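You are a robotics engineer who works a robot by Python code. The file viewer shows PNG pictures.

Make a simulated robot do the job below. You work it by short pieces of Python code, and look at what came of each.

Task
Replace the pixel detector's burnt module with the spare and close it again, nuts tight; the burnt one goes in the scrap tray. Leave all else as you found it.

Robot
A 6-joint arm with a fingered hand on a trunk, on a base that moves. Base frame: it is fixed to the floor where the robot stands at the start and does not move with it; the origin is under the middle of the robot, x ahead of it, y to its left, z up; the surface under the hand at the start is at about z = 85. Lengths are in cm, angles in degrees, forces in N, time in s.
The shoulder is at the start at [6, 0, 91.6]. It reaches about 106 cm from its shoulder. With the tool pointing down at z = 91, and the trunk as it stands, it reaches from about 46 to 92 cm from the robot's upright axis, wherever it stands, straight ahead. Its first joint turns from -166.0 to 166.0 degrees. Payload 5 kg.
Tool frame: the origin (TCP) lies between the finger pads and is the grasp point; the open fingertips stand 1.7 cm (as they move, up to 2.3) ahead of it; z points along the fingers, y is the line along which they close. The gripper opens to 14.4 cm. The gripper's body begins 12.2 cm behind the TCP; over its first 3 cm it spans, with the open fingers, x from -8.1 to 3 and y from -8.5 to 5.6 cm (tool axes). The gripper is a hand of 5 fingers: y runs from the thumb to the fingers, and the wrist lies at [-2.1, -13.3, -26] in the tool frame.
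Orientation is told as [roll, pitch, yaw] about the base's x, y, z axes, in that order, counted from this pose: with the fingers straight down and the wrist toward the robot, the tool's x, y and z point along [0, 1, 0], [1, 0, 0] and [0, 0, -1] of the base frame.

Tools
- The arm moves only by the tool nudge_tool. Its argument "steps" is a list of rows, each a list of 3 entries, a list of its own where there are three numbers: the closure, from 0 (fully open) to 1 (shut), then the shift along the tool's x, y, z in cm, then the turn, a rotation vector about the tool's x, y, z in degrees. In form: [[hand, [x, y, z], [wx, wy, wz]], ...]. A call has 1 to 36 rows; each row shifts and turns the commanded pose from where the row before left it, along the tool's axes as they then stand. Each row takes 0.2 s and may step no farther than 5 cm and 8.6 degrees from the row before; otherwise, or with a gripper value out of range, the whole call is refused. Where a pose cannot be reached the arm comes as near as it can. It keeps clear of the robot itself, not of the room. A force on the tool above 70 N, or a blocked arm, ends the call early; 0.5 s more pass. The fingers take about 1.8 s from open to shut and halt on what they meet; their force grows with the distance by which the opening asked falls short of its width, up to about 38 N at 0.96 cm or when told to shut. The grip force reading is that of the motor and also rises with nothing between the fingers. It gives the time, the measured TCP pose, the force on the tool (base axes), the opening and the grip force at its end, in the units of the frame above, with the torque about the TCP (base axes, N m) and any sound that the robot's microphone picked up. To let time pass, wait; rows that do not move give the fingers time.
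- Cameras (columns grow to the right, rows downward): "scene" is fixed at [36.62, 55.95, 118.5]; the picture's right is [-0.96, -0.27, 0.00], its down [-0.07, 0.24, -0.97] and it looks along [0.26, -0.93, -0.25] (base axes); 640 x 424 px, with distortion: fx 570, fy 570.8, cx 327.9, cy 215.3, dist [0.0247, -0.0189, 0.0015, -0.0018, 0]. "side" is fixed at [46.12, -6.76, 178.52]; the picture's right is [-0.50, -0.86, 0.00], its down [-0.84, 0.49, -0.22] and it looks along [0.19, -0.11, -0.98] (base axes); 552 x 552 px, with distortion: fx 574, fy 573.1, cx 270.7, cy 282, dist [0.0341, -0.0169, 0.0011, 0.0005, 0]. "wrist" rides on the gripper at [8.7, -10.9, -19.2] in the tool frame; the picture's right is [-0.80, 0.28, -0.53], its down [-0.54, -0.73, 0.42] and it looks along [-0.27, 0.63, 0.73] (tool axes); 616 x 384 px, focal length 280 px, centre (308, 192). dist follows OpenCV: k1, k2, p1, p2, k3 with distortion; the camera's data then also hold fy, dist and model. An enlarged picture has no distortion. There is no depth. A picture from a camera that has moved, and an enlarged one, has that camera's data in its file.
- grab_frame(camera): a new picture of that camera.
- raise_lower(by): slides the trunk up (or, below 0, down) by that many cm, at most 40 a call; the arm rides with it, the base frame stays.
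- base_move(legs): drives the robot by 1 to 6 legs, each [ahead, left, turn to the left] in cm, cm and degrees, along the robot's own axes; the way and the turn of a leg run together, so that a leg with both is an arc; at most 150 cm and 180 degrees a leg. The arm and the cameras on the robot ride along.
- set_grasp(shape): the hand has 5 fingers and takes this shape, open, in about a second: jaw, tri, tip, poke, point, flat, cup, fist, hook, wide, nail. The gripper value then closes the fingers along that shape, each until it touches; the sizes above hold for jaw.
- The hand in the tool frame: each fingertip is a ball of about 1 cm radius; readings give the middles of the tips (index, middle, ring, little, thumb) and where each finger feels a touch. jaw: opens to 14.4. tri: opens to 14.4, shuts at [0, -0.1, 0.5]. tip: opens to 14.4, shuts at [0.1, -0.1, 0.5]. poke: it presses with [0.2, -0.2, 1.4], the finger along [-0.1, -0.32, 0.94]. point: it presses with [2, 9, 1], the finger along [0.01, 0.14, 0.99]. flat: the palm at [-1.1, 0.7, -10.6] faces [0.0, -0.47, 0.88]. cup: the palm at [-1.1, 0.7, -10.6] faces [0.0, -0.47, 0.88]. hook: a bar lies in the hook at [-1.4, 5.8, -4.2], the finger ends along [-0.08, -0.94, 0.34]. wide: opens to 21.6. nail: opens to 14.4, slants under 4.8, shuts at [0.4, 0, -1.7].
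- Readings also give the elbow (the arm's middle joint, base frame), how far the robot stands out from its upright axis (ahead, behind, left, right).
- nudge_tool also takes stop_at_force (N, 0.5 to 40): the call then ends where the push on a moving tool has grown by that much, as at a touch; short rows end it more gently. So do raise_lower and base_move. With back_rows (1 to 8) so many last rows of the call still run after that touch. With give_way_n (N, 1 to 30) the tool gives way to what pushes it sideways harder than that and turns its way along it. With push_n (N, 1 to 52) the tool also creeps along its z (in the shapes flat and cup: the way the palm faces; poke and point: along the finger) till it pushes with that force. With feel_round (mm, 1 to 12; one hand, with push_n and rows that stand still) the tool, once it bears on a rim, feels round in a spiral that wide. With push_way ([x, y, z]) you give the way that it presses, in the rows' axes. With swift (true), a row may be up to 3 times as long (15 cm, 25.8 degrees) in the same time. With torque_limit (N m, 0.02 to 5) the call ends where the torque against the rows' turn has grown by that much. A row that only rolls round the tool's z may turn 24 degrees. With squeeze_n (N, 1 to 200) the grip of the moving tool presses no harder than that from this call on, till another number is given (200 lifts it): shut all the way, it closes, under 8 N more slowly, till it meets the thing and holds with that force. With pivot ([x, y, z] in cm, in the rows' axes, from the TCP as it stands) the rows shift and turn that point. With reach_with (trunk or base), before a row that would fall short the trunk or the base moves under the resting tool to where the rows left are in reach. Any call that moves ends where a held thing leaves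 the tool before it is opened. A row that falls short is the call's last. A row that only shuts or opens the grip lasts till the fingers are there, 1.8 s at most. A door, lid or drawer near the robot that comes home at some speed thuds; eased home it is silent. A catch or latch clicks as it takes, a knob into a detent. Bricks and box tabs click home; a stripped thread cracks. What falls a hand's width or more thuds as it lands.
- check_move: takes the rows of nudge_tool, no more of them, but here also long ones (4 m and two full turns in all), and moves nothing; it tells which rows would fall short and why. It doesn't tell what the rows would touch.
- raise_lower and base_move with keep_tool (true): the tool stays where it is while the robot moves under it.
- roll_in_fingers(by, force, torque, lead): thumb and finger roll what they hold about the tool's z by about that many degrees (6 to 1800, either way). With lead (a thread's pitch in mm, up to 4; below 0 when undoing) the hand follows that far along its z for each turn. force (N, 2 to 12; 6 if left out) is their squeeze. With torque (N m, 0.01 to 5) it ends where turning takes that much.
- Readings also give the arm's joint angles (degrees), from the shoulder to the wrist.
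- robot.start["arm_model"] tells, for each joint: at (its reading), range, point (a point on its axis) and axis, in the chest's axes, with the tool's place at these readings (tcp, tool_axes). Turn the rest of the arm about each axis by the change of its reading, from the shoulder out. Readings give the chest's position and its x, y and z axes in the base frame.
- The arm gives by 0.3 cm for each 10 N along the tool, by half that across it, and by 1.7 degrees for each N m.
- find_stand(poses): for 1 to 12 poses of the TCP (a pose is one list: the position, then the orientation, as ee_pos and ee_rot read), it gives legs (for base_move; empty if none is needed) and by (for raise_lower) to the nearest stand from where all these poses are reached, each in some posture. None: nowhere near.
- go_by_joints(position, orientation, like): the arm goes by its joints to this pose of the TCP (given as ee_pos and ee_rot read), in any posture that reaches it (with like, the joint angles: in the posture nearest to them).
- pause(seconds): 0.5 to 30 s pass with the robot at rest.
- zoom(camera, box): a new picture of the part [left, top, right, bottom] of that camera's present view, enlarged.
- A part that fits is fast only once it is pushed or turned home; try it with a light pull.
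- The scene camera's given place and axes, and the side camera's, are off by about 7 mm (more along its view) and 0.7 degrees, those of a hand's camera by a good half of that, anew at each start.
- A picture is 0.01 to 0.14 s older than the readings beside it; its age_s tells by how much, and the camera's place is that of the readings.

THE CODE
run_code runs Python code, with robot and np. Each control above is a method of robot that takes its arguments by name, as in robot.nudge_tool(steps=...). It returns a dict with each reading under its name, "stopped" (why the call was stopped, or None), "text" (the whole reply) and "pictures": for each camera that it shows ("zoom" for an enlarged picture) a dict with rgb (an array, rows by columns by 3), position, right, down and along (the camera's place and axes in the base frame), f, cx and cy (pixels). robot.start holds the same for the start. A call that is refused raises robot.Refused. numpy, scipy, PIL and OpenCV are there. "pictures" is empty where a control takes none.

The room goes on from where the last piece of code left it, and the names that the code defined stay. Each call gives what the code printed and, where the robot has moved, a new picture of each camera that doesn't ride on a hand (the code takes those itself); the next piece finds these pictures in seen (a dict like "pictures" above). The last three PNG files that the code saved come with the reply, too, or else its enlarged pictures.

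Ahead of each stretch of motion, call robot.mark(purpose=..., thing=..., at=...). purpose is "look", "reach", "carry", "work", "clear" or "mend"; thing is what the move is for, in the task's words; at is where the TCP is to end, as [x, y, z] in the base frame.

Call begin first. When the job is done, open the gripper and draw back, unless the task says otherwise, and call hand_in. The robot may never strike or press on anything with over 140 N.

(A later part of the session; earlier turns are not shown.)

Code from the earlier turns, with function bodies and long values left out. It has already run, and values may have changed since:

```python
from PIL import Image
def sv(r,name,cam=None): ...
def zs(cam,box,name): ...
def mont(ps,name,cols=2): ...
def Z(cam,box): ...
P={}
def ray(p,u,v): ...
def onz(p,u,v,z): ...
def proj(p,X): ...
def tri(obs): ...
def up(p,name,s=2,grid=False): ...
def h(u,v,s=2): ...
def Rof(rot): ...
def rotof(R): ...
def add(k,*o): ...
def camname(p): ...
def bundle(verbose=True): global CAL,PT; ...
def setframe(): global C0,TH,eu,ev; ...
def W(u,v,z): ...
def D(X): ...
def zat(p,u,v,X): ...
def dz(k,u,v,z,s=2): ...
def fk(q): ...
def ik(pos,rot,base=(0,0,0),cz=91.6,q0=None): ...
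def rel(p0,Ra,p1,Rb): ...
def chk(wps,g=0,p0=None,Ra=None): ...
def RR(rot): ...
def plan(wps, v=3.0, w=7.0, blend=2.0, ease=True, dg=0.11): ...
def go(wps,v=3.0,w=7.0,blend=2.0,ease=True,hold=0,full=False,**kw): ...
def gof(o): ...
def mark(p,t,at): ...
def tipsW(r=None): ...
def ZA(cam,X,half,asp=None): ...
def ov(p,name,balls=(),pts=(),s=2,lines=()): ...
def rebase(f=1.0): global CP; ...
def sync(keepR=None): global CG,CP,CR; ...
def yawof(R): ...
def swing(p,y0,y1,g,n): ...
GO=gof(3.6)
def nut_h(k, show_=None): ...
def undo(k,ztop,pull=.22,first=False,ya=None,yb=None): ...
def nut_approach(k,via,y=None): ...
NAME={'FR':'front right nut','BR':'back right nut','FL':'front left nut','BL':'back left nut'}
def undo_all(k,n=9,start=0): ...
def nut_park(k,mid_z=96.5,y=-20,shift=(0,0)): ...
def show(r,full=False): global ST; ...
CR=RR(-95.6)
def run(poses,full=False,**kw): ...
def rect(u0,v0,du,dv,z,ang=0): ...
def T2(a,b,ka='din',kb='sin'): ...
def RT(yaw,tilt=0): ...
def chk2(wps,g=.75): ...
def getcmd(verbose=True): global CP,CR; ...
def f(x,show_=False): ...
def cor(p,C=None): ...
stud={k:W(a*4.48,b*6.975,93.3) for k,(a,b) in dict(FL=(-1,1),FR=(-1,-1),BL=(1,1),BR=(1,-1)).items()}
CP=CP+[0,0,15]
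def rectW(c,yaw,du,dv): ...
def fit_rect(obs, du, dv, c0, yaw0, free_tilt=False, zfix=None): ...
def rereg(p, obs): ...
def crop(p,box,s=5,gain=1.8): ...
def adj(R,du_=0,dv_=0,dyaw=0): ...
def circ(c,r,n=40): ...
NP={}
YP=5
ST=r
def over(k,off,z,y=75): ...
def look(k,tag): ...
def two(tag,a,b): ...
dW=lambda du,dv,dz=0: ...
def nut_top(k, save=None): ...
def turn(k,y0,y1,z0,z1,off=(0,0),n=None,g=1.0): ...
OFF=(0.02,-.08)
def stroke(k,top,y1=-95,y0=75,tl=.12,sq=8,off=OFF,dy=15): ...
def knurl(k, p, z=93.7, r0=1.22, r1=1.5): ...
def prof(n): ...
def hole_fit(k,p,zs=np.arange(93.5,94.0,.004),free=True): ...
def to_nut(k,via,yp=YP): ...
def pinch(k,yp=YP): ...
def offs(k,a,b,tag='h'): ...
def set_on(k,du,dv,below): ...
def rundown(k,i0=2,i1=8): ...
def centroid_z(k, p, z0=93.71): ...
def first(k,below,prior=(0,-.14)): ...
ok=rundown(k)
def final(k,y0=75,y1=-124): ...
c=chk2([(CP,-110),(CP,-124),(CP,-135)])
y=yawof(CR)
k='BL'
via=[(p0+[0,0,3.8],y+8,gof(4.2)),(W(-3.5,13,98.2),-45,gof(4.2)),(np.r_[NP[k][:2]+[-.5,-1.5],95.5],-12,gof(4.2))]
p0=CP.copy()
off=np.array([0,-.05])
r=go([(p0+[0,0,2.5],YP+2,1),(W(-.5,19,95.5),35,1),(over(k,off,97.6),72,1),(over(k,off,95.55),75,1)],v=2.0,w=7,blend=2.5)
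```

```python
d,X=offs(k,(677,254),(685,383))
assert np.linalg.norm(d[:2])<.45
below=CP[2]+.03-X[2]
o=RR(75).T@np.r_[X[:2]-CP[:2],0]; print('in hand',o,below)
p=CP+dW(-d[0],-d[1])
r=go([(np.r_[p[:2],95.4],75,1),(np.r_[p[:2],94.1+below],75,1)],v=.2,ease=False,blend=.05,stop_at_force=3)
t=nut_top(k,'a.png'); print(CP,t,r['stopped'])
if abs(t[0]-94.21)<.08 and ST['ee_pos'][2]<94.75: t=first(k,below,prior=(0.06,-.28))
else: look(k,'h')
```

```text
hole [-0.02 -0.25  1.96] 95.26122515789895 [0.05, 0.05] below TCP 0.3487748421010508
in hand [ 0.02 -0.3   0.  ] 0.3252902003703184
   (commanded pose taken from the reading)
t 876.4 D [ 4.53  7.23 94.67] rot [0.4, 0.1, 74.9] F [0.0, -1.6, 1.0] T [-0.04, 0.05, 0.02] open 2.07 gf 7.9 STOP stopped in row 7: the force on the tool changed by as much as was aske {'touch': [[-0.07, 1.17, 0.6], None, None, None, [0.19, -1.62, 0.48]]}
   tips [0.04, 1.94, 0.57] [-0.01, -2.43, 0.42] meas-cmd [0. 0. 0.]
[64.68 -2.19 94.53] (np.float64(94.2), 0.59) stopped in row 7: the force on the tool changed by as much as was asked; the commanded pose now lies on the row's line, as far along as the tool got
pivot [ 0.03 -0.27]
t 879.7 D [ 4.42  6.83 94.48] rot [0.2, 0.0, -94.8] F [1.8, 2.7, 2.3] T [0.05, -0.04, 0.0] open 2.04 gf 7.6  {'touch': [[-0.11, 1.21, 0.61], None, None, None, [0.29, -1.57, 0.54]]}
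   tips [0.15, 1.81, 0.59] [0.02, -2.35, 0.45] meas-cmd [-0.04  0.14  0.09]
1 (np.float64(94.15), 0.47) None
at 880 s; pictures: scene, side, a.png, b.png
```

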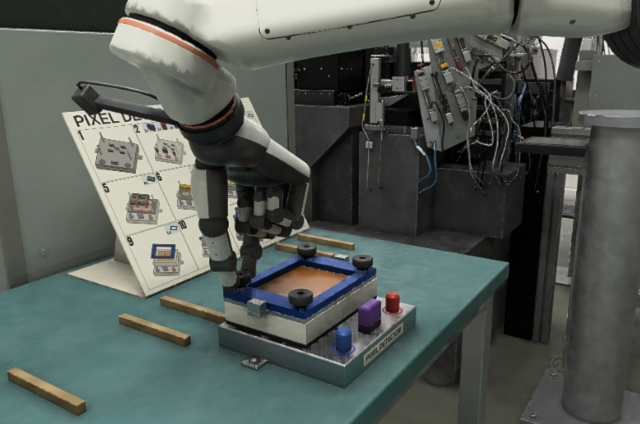

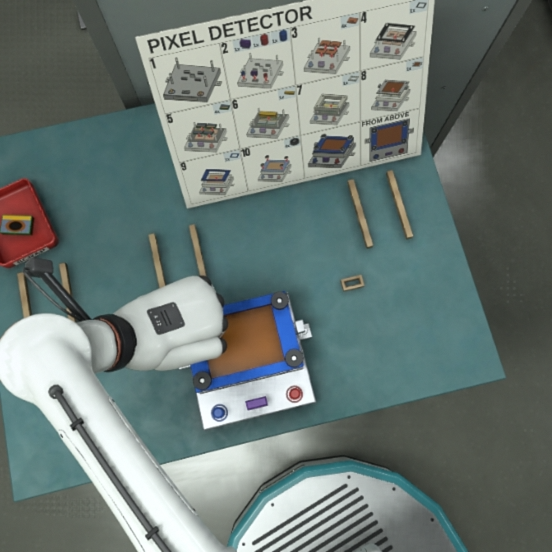

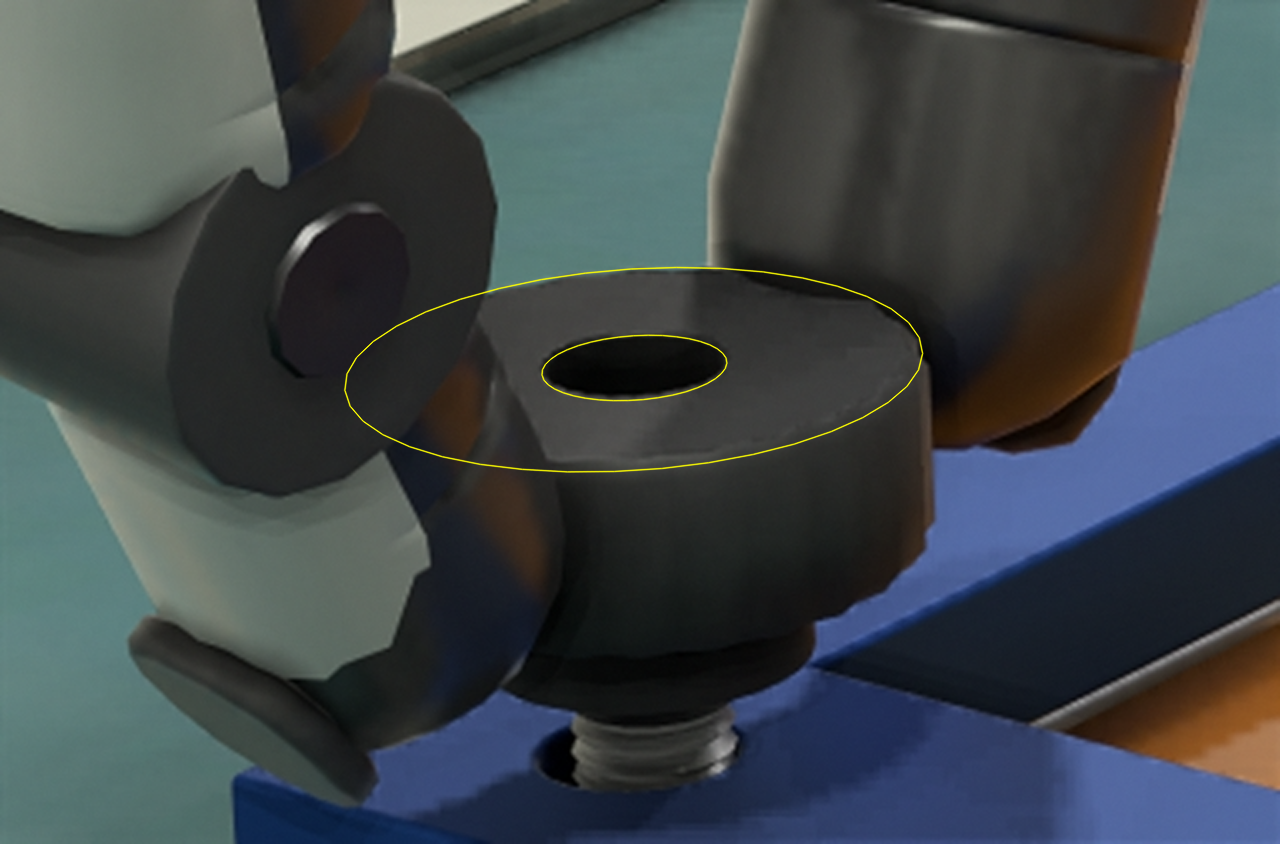

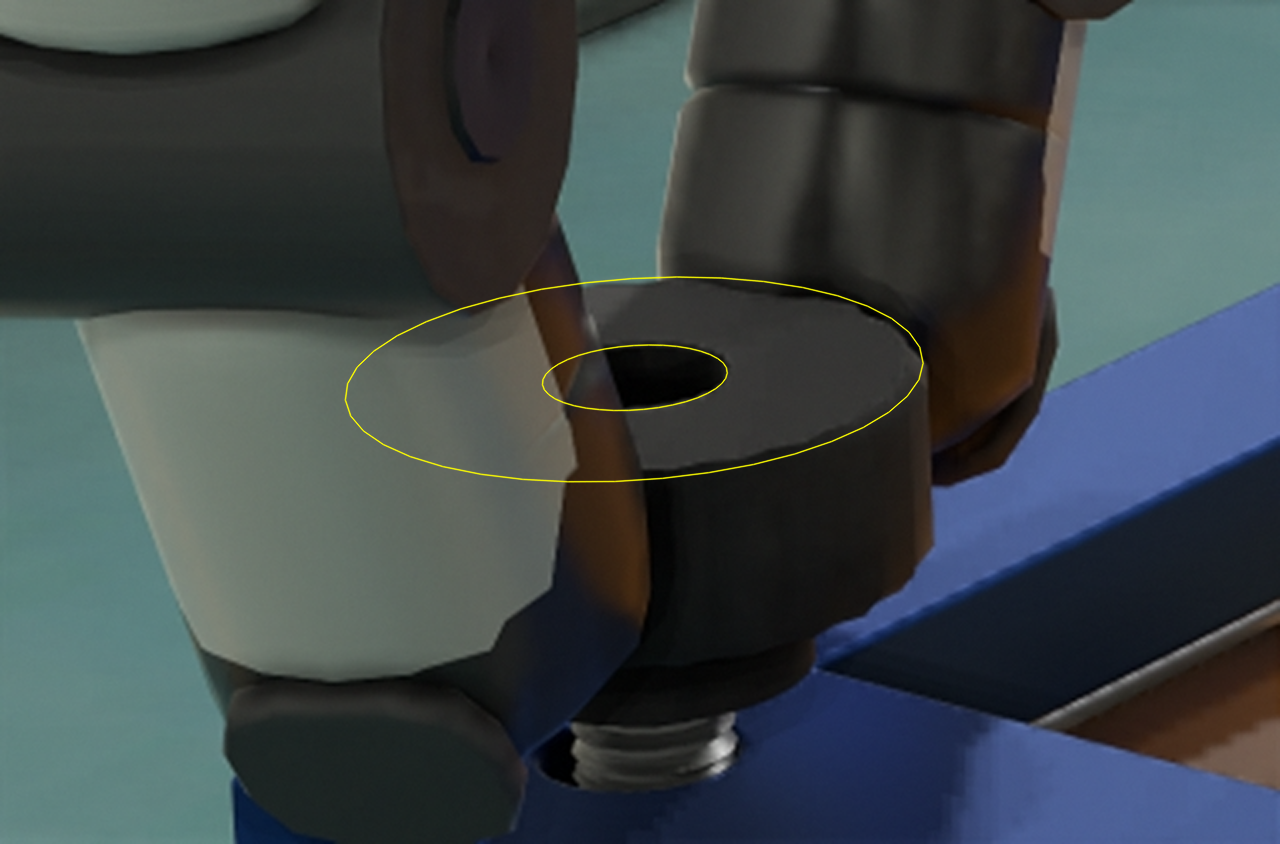

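```python
pp=np.r_[stud[k][:2],94.15]
c=chk2([(pp,-110),(pp,-124),(pp,-128)]); print(c)
ok=rundown(k)
if ok and 'every row' in c:
    r=final(k); print(nut_top(k,'a.png')); print(r['text'][:700])
```

```text
every row is in reach
t 887.7 D [ 4.45  6.85 94.28] rot [0.4, 0.0, -94.8] F [-1.1, 0.3, 0.7] T [0.0, -0.02, 0.06] open 2.19 gf 7.4  {'touch': [[0.14, 1.22, 0.54], None, None, None, [-0.13, -1.59, 0.38]]}
   tips [0.15, 1.81, 0.59] [-0.15, -2.4, 0.37] meas-cmd [-0.04 -0.04 -0.07]
2 expected 94.08 (np.float64(94.105), 0.43) None
t 896.2 D [ 4.46  6.9  94.23] rot [-0.1, 0.1, -95.0] F [-0.7, -0.4, 0.4] T [0.0, 0.03, 0.04] open 2.12 gf 7.9  {'touch': [[0.02, 1.19, 0.61], None, None, None, [0.03, -1.36, 0.48]]}
   tips [0.14, 2.01, 0.53] [-0.15, -2.29, 0.4] meas-cmd [-0.01  0.01 -0.06]
3 expected 94.02 (np.float64(94.055), 0.45) None
t 904.3 D [ 4.55  6.96 94.18] rot [0.0, 0.1, -95.2] F [0.0, 0.4, 0.0] T [-0.05, 0.04, 0.04] open 2.26 gf 5.4  {'touch': [[-0.1, 1.29, 0.56], None, None, None, [0.16, -1.5, 0.38]]}
   tips [0.14, 2.01, 0.53] [0.06, -2.42, 0.37] meas-cmd [ 0.09  0.04 -0.05]
4 expected 93.96 (np.float64(93.99), 0.46) None
t 912.8 D [ 4.55  6.95 94.18] rot [0.3, -0.2, -94.8] F [-1.2, 0.1, 1.6] T [-0.02, 0.04, 0.03] open 2.52 gf 8.4  {'touch': [[0.27, 1.21, 0.52], None, None, None, [-0.22, -1.48, 0.41]]}
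   tips [0.1, 2.0, 0.6] [0.06, -2.42, 0.37] meas-cmd [0.09 0.03 0.01]
5 expected 93.91 (np.float64(93.93), 0.45) None
t 921.0 D [ 4.34  6.92 94.12] rot [0.4, -0.1, -94.9] F [-0.8, -0.6, 0.5] T [-0.03, 0.03, -0.01] open 2.4 gf 8.4  {'touch': [[-0.02, 1.27, 0.51], None, None, None, [0.11, -1.4, 0.37]]}
   tips [0.1, 2.0, 0.6] [0.17, -2.28, 0.38] meas-cmd [-0.13  0.06 -0.02]
6 expected 93.85 (np.float64(93.87), 0.44) None
t 929.4 D [ 4.47  6.91 94.2 ] rot [0.3, 0.4, -95.2] F [0.9, 0.7, 0.1] T [0.01, 0.05, 0.03] open 2.3 gf 7.9  {'touch': [[-0.13, 1.22, 0.59], None, None, None, [0.15, -1.49, 0.52]]}
   tips [0.09, 1.91, 0.59] [0.14, -2.32, 0.45] meas-cmd [0.   0.01 0.06]
7 expected 93.79 (np.float64(93.8), 0.46) None
t 937.3 D [ 4.48  6.9  94.23] rot [0.3, 0.1, -95.1] F [2.4, -0.4, 0.8] T [0.07, -0.05, 0.01] open 2.22 gf 8.0  {'touch': [[0.25, 1.12, 0.59], None, None, None, [-0.08, -1.5, 0.63]]}
   tips [0.09, 1.91, 0.59] [-0.05, -2.46, 0.38] meas-cmd [0.   0.   0.09]
8 expected 93.73 (np.float64(93.75), 0.47) None
t 947.0 D [ 4.47  6.96 94.24] rot [0.2, 0.2, -123.7] F [3.6, -2.0, 1.5] T [-0.04, -0.04, 0.14] open 2.04 gf 16.2  {'touch': [[0.06, 1.22, 0.67], None, None, None, [0.01, -1.36, 0.67]]}
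   tips [0.19, 1.86, 0.6] [-0.12, -2.25, 0.44] meas-cmd [0.05 0.04 0.1 ]
yaw -123.94963586512749 [-0.04, -0.04, 0.14] None None
(np.float64(93.71), 0.6)
clock: 947.0
ee_pos: [64.58, -2.5, 94.24]
ee_rot: [0.2, 0.2, -123.7]
force: [3.6, -2.0, 1.5]
torque: [-0.04, -0.04, 0.14]
opening: 2.04
grip_force: 16.2
shape: tip
fingertips: [[0.19, 1.86, 0.6], [-1.14, -0.3, -8.36], [-3.59, -0.61, -9.28], [-5.29, -0.66, -9.98], [-0.12, -2.25, 0.44]]
touch: [[0.06, 1.22, 0.67], -, -, -, [0.01, -1.36, 0.67]]
joint angles: [-8.7, 35.1, 0.0, 57.3, -86.5, 145.2, 69.5]
elbow: [29.22, 3.43, 118.21]
joints allow a turn about the tool's z of: [10.0, -230.0]
trunk travel left (down, up): [-32.5, 26.5]
robot x, y, heading: [-0.08, 0.29, -0.1]
stands out: [80.7, 31.9, 31.9, 31.9]
chest position: [-0.04, 0.11, 91.54]
chest axes: [[1.0, -0.0028, -0.0016], [0.0028, 1.0,
at 947 s; pictures: scene, side, a.png
```

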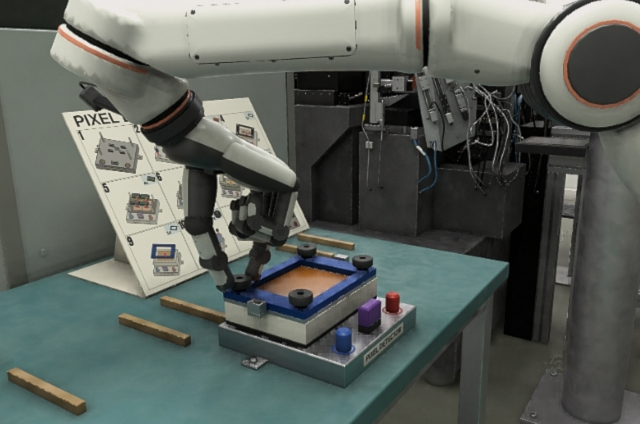

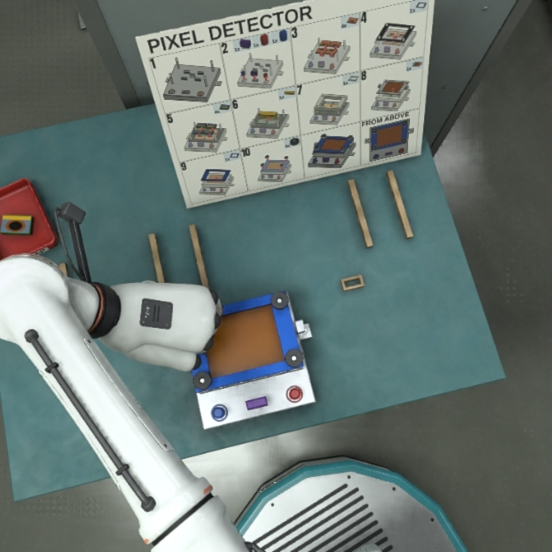

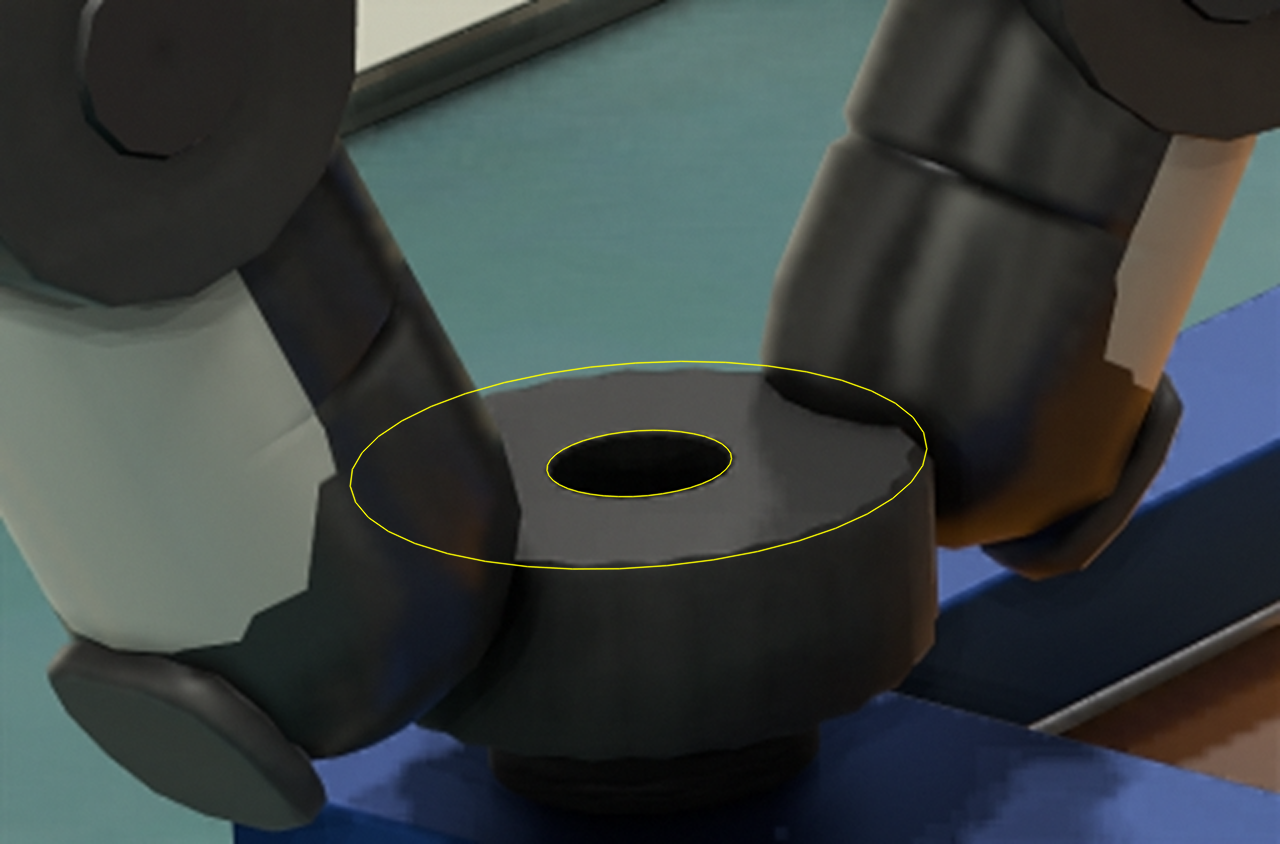

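```python
print([robot.pause(seconds=.5)['torque'][2] for i in range(3)])
print('start',centroid_z('BL',P['sn']),hole_fit('BL',P['sn'],np.arange(93.6,93.85,.005),False)*100)
for hw in (6.9,7.0,7.1): 
    now=ZA('scene',W(0,7,92),hw); print('now',centroid_z('BL',now),hole_fit('BL',now,np.arange(93.6,93.85,.005),False)*100,now['f'])
print(chk2([(CP,-131)]))
```

```text
[0.12, 0.15, 0.16]
start 93.7176 [  59.5 9372.     0. ]
now 93.6956 [  74.4 9370.     0. ] 3056.0
now 93.6986 [  74.2 9370.5    0. ] 3018.4
now 93.6979 [  76.5 9370.5    0. ] 2981.8
every row is in reach
at 949 s; pictures: scene, side, 2702_zoom.png, 2704_zoom.png, 2706_zoom.png
```

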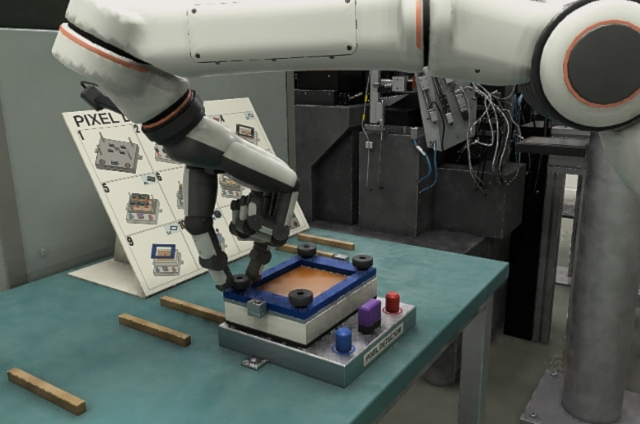

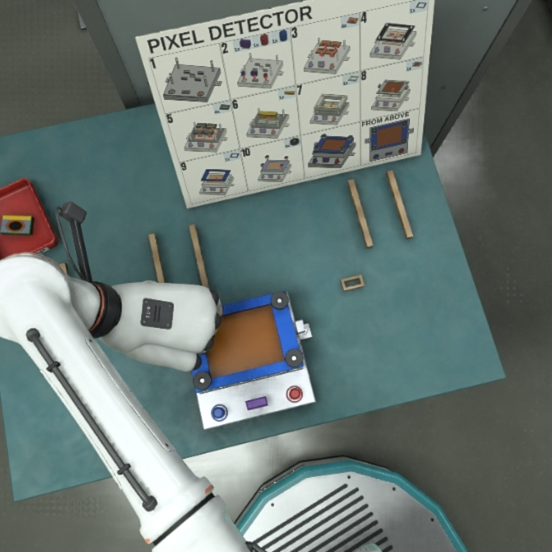

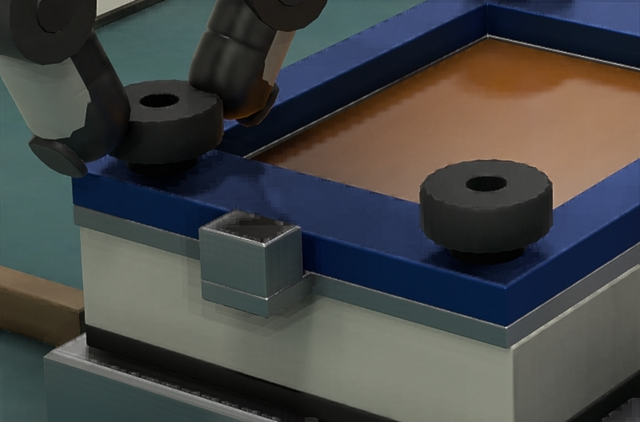

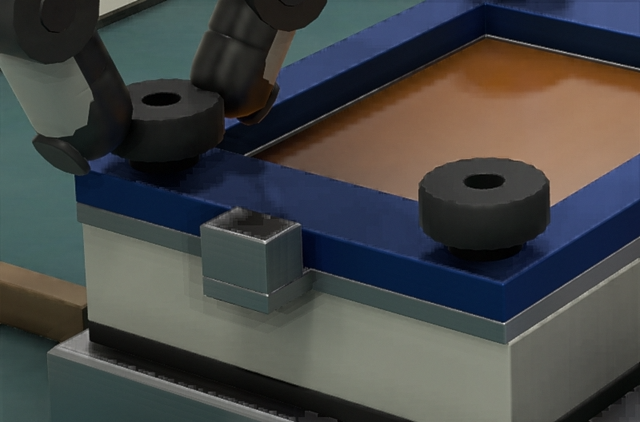

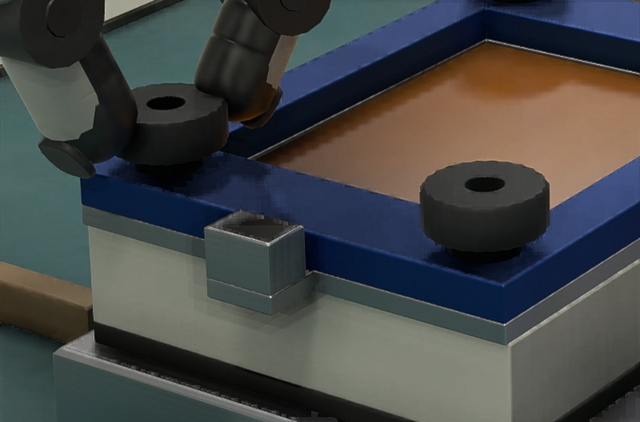

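```python
end=np.array([48,-25,104.])
mark('clear',NAME[k],end)
r=run([(CP,CR,gof(4.2))])
y=yawof(CR); p0=CP.copy()
wp=[(p0+[0,0,4.2],y+8,gof(4.2)),(np.array([57,-11,103.]),-75,gof(9)),(end,-35,0.0)]
print(chk2([(a,b) for a,b,c in wp]))
r=go(wp,v=2.8,w=8,blend=3)
sc=robot.grab_frame(camera='scene')['pictures']['scene']; sd=robot.grab_frame(camera='side')['pictures']['side']
s0=robot.start['pictures']
Image.fromarray(np.hstack([s0['side']['rgb'],sd['rgb']])).save('a.png')
Image.fromarray(np.hstack([s0['scene']['rgb'],sc['rgb']])).save('b.png')
fin=ZA('scene',W(-2,0,90),16); ov(fin,'c.png',s=2)
for n in stud: print(n,nut_top(n))
```

```text
t 950.2 D [ 4.46  7.04 94.16] rot [-0.1, 0.3, -123.8] F [0.5, 0.7, 0.6] T [0.0, -0.05, -0.03] open 4.19 gf 0.0  {'mean force': [0.55, -0.69, 0.68]}
   tips [0.02, 3.22, 0.67] [0.03, -3.21, 0.43] meas-cmd [ 0.12  0.1  -0.03]
every row is in reach
t 954.3 D [ -4.96 -19.43 103.94] rot [0.0, 0.1, -35.1] F [0.5, -0.2, -0.4] T [0.0, -0.01, -0.01] open 13.57 gf 0.1  {}
   tips [0.05, 8.14, 0.33] [-0.05, -8.28, 0.28] meas-cmd [-0.07 -0.04 -0.06]
FL (np.float64(93.69), 0.59)
FR (np.float64(93.7), 0.58)
BL (np.float64(93.7), 0.6)
BR (np.float64(93.7), 0.59)
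at 958 s; pictures: scene, side, a.png, b.png, c.png
```

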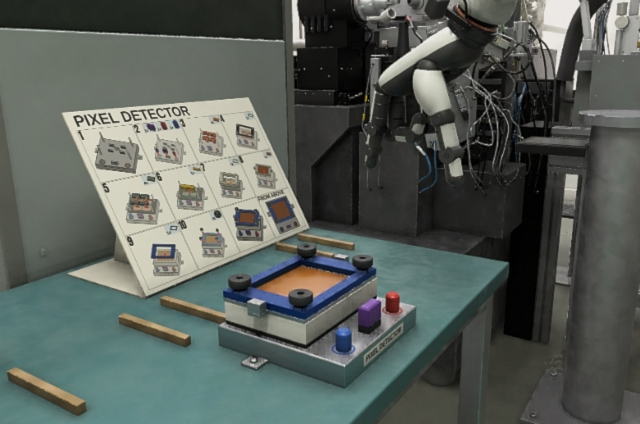

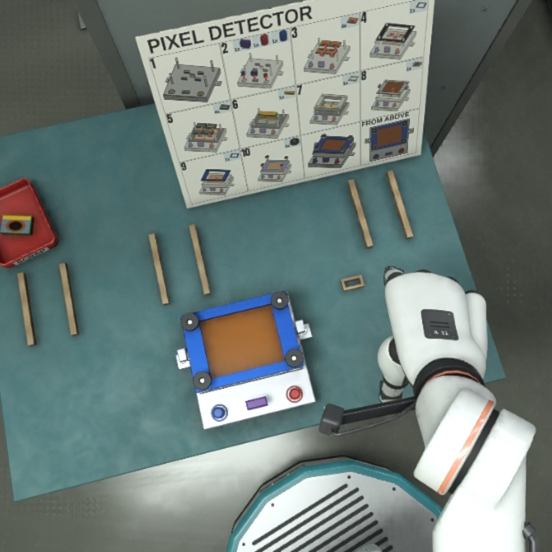

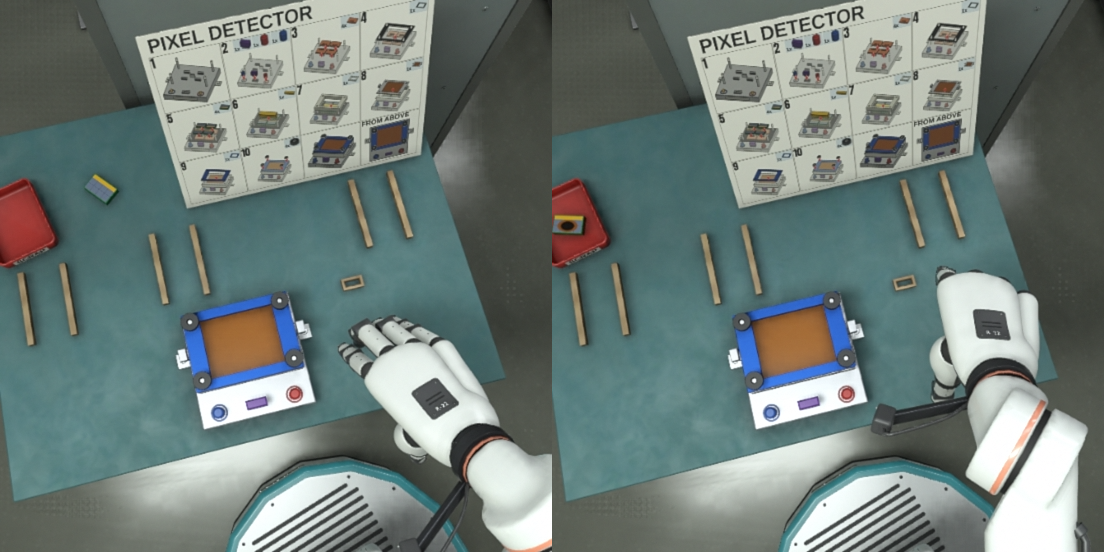

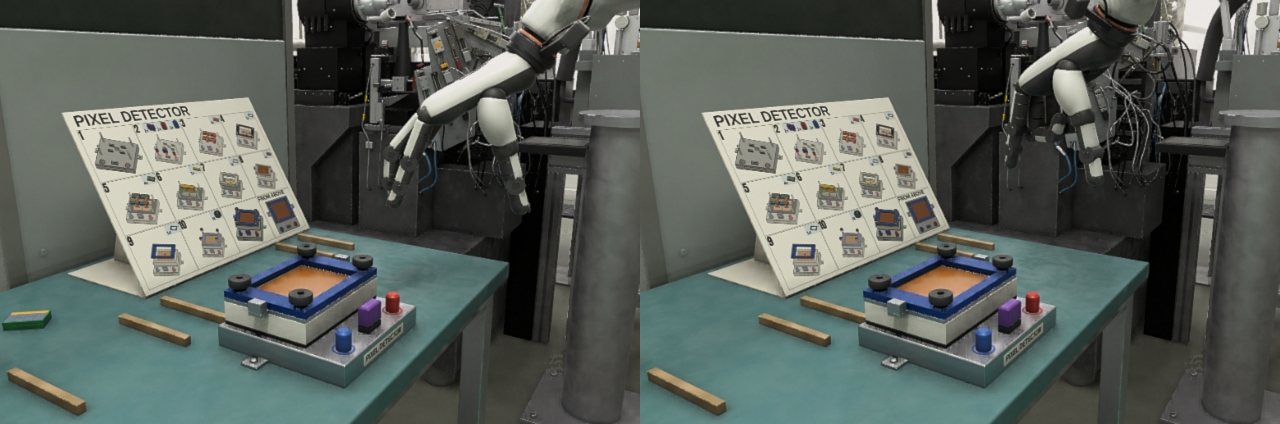

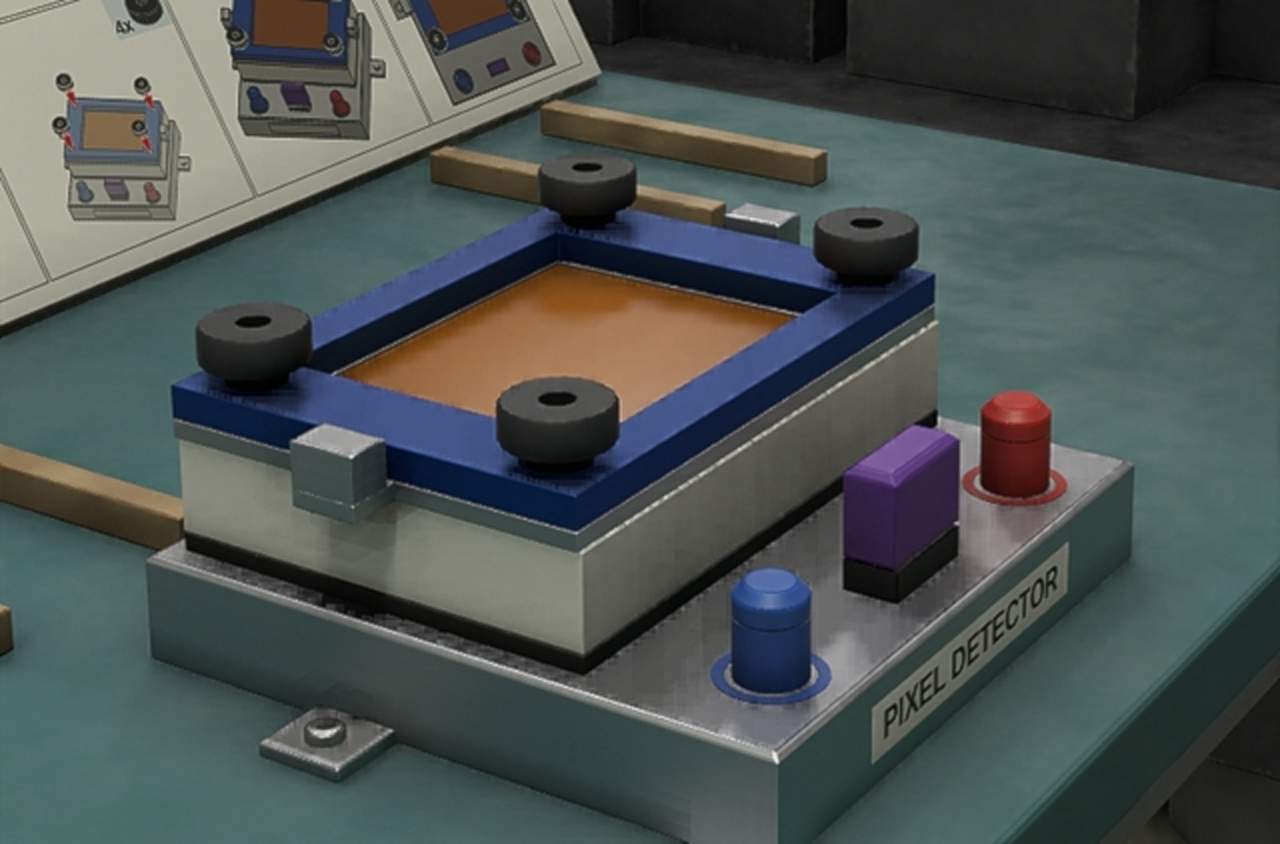

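Request:
hand_in()

```text
Handed in.
```

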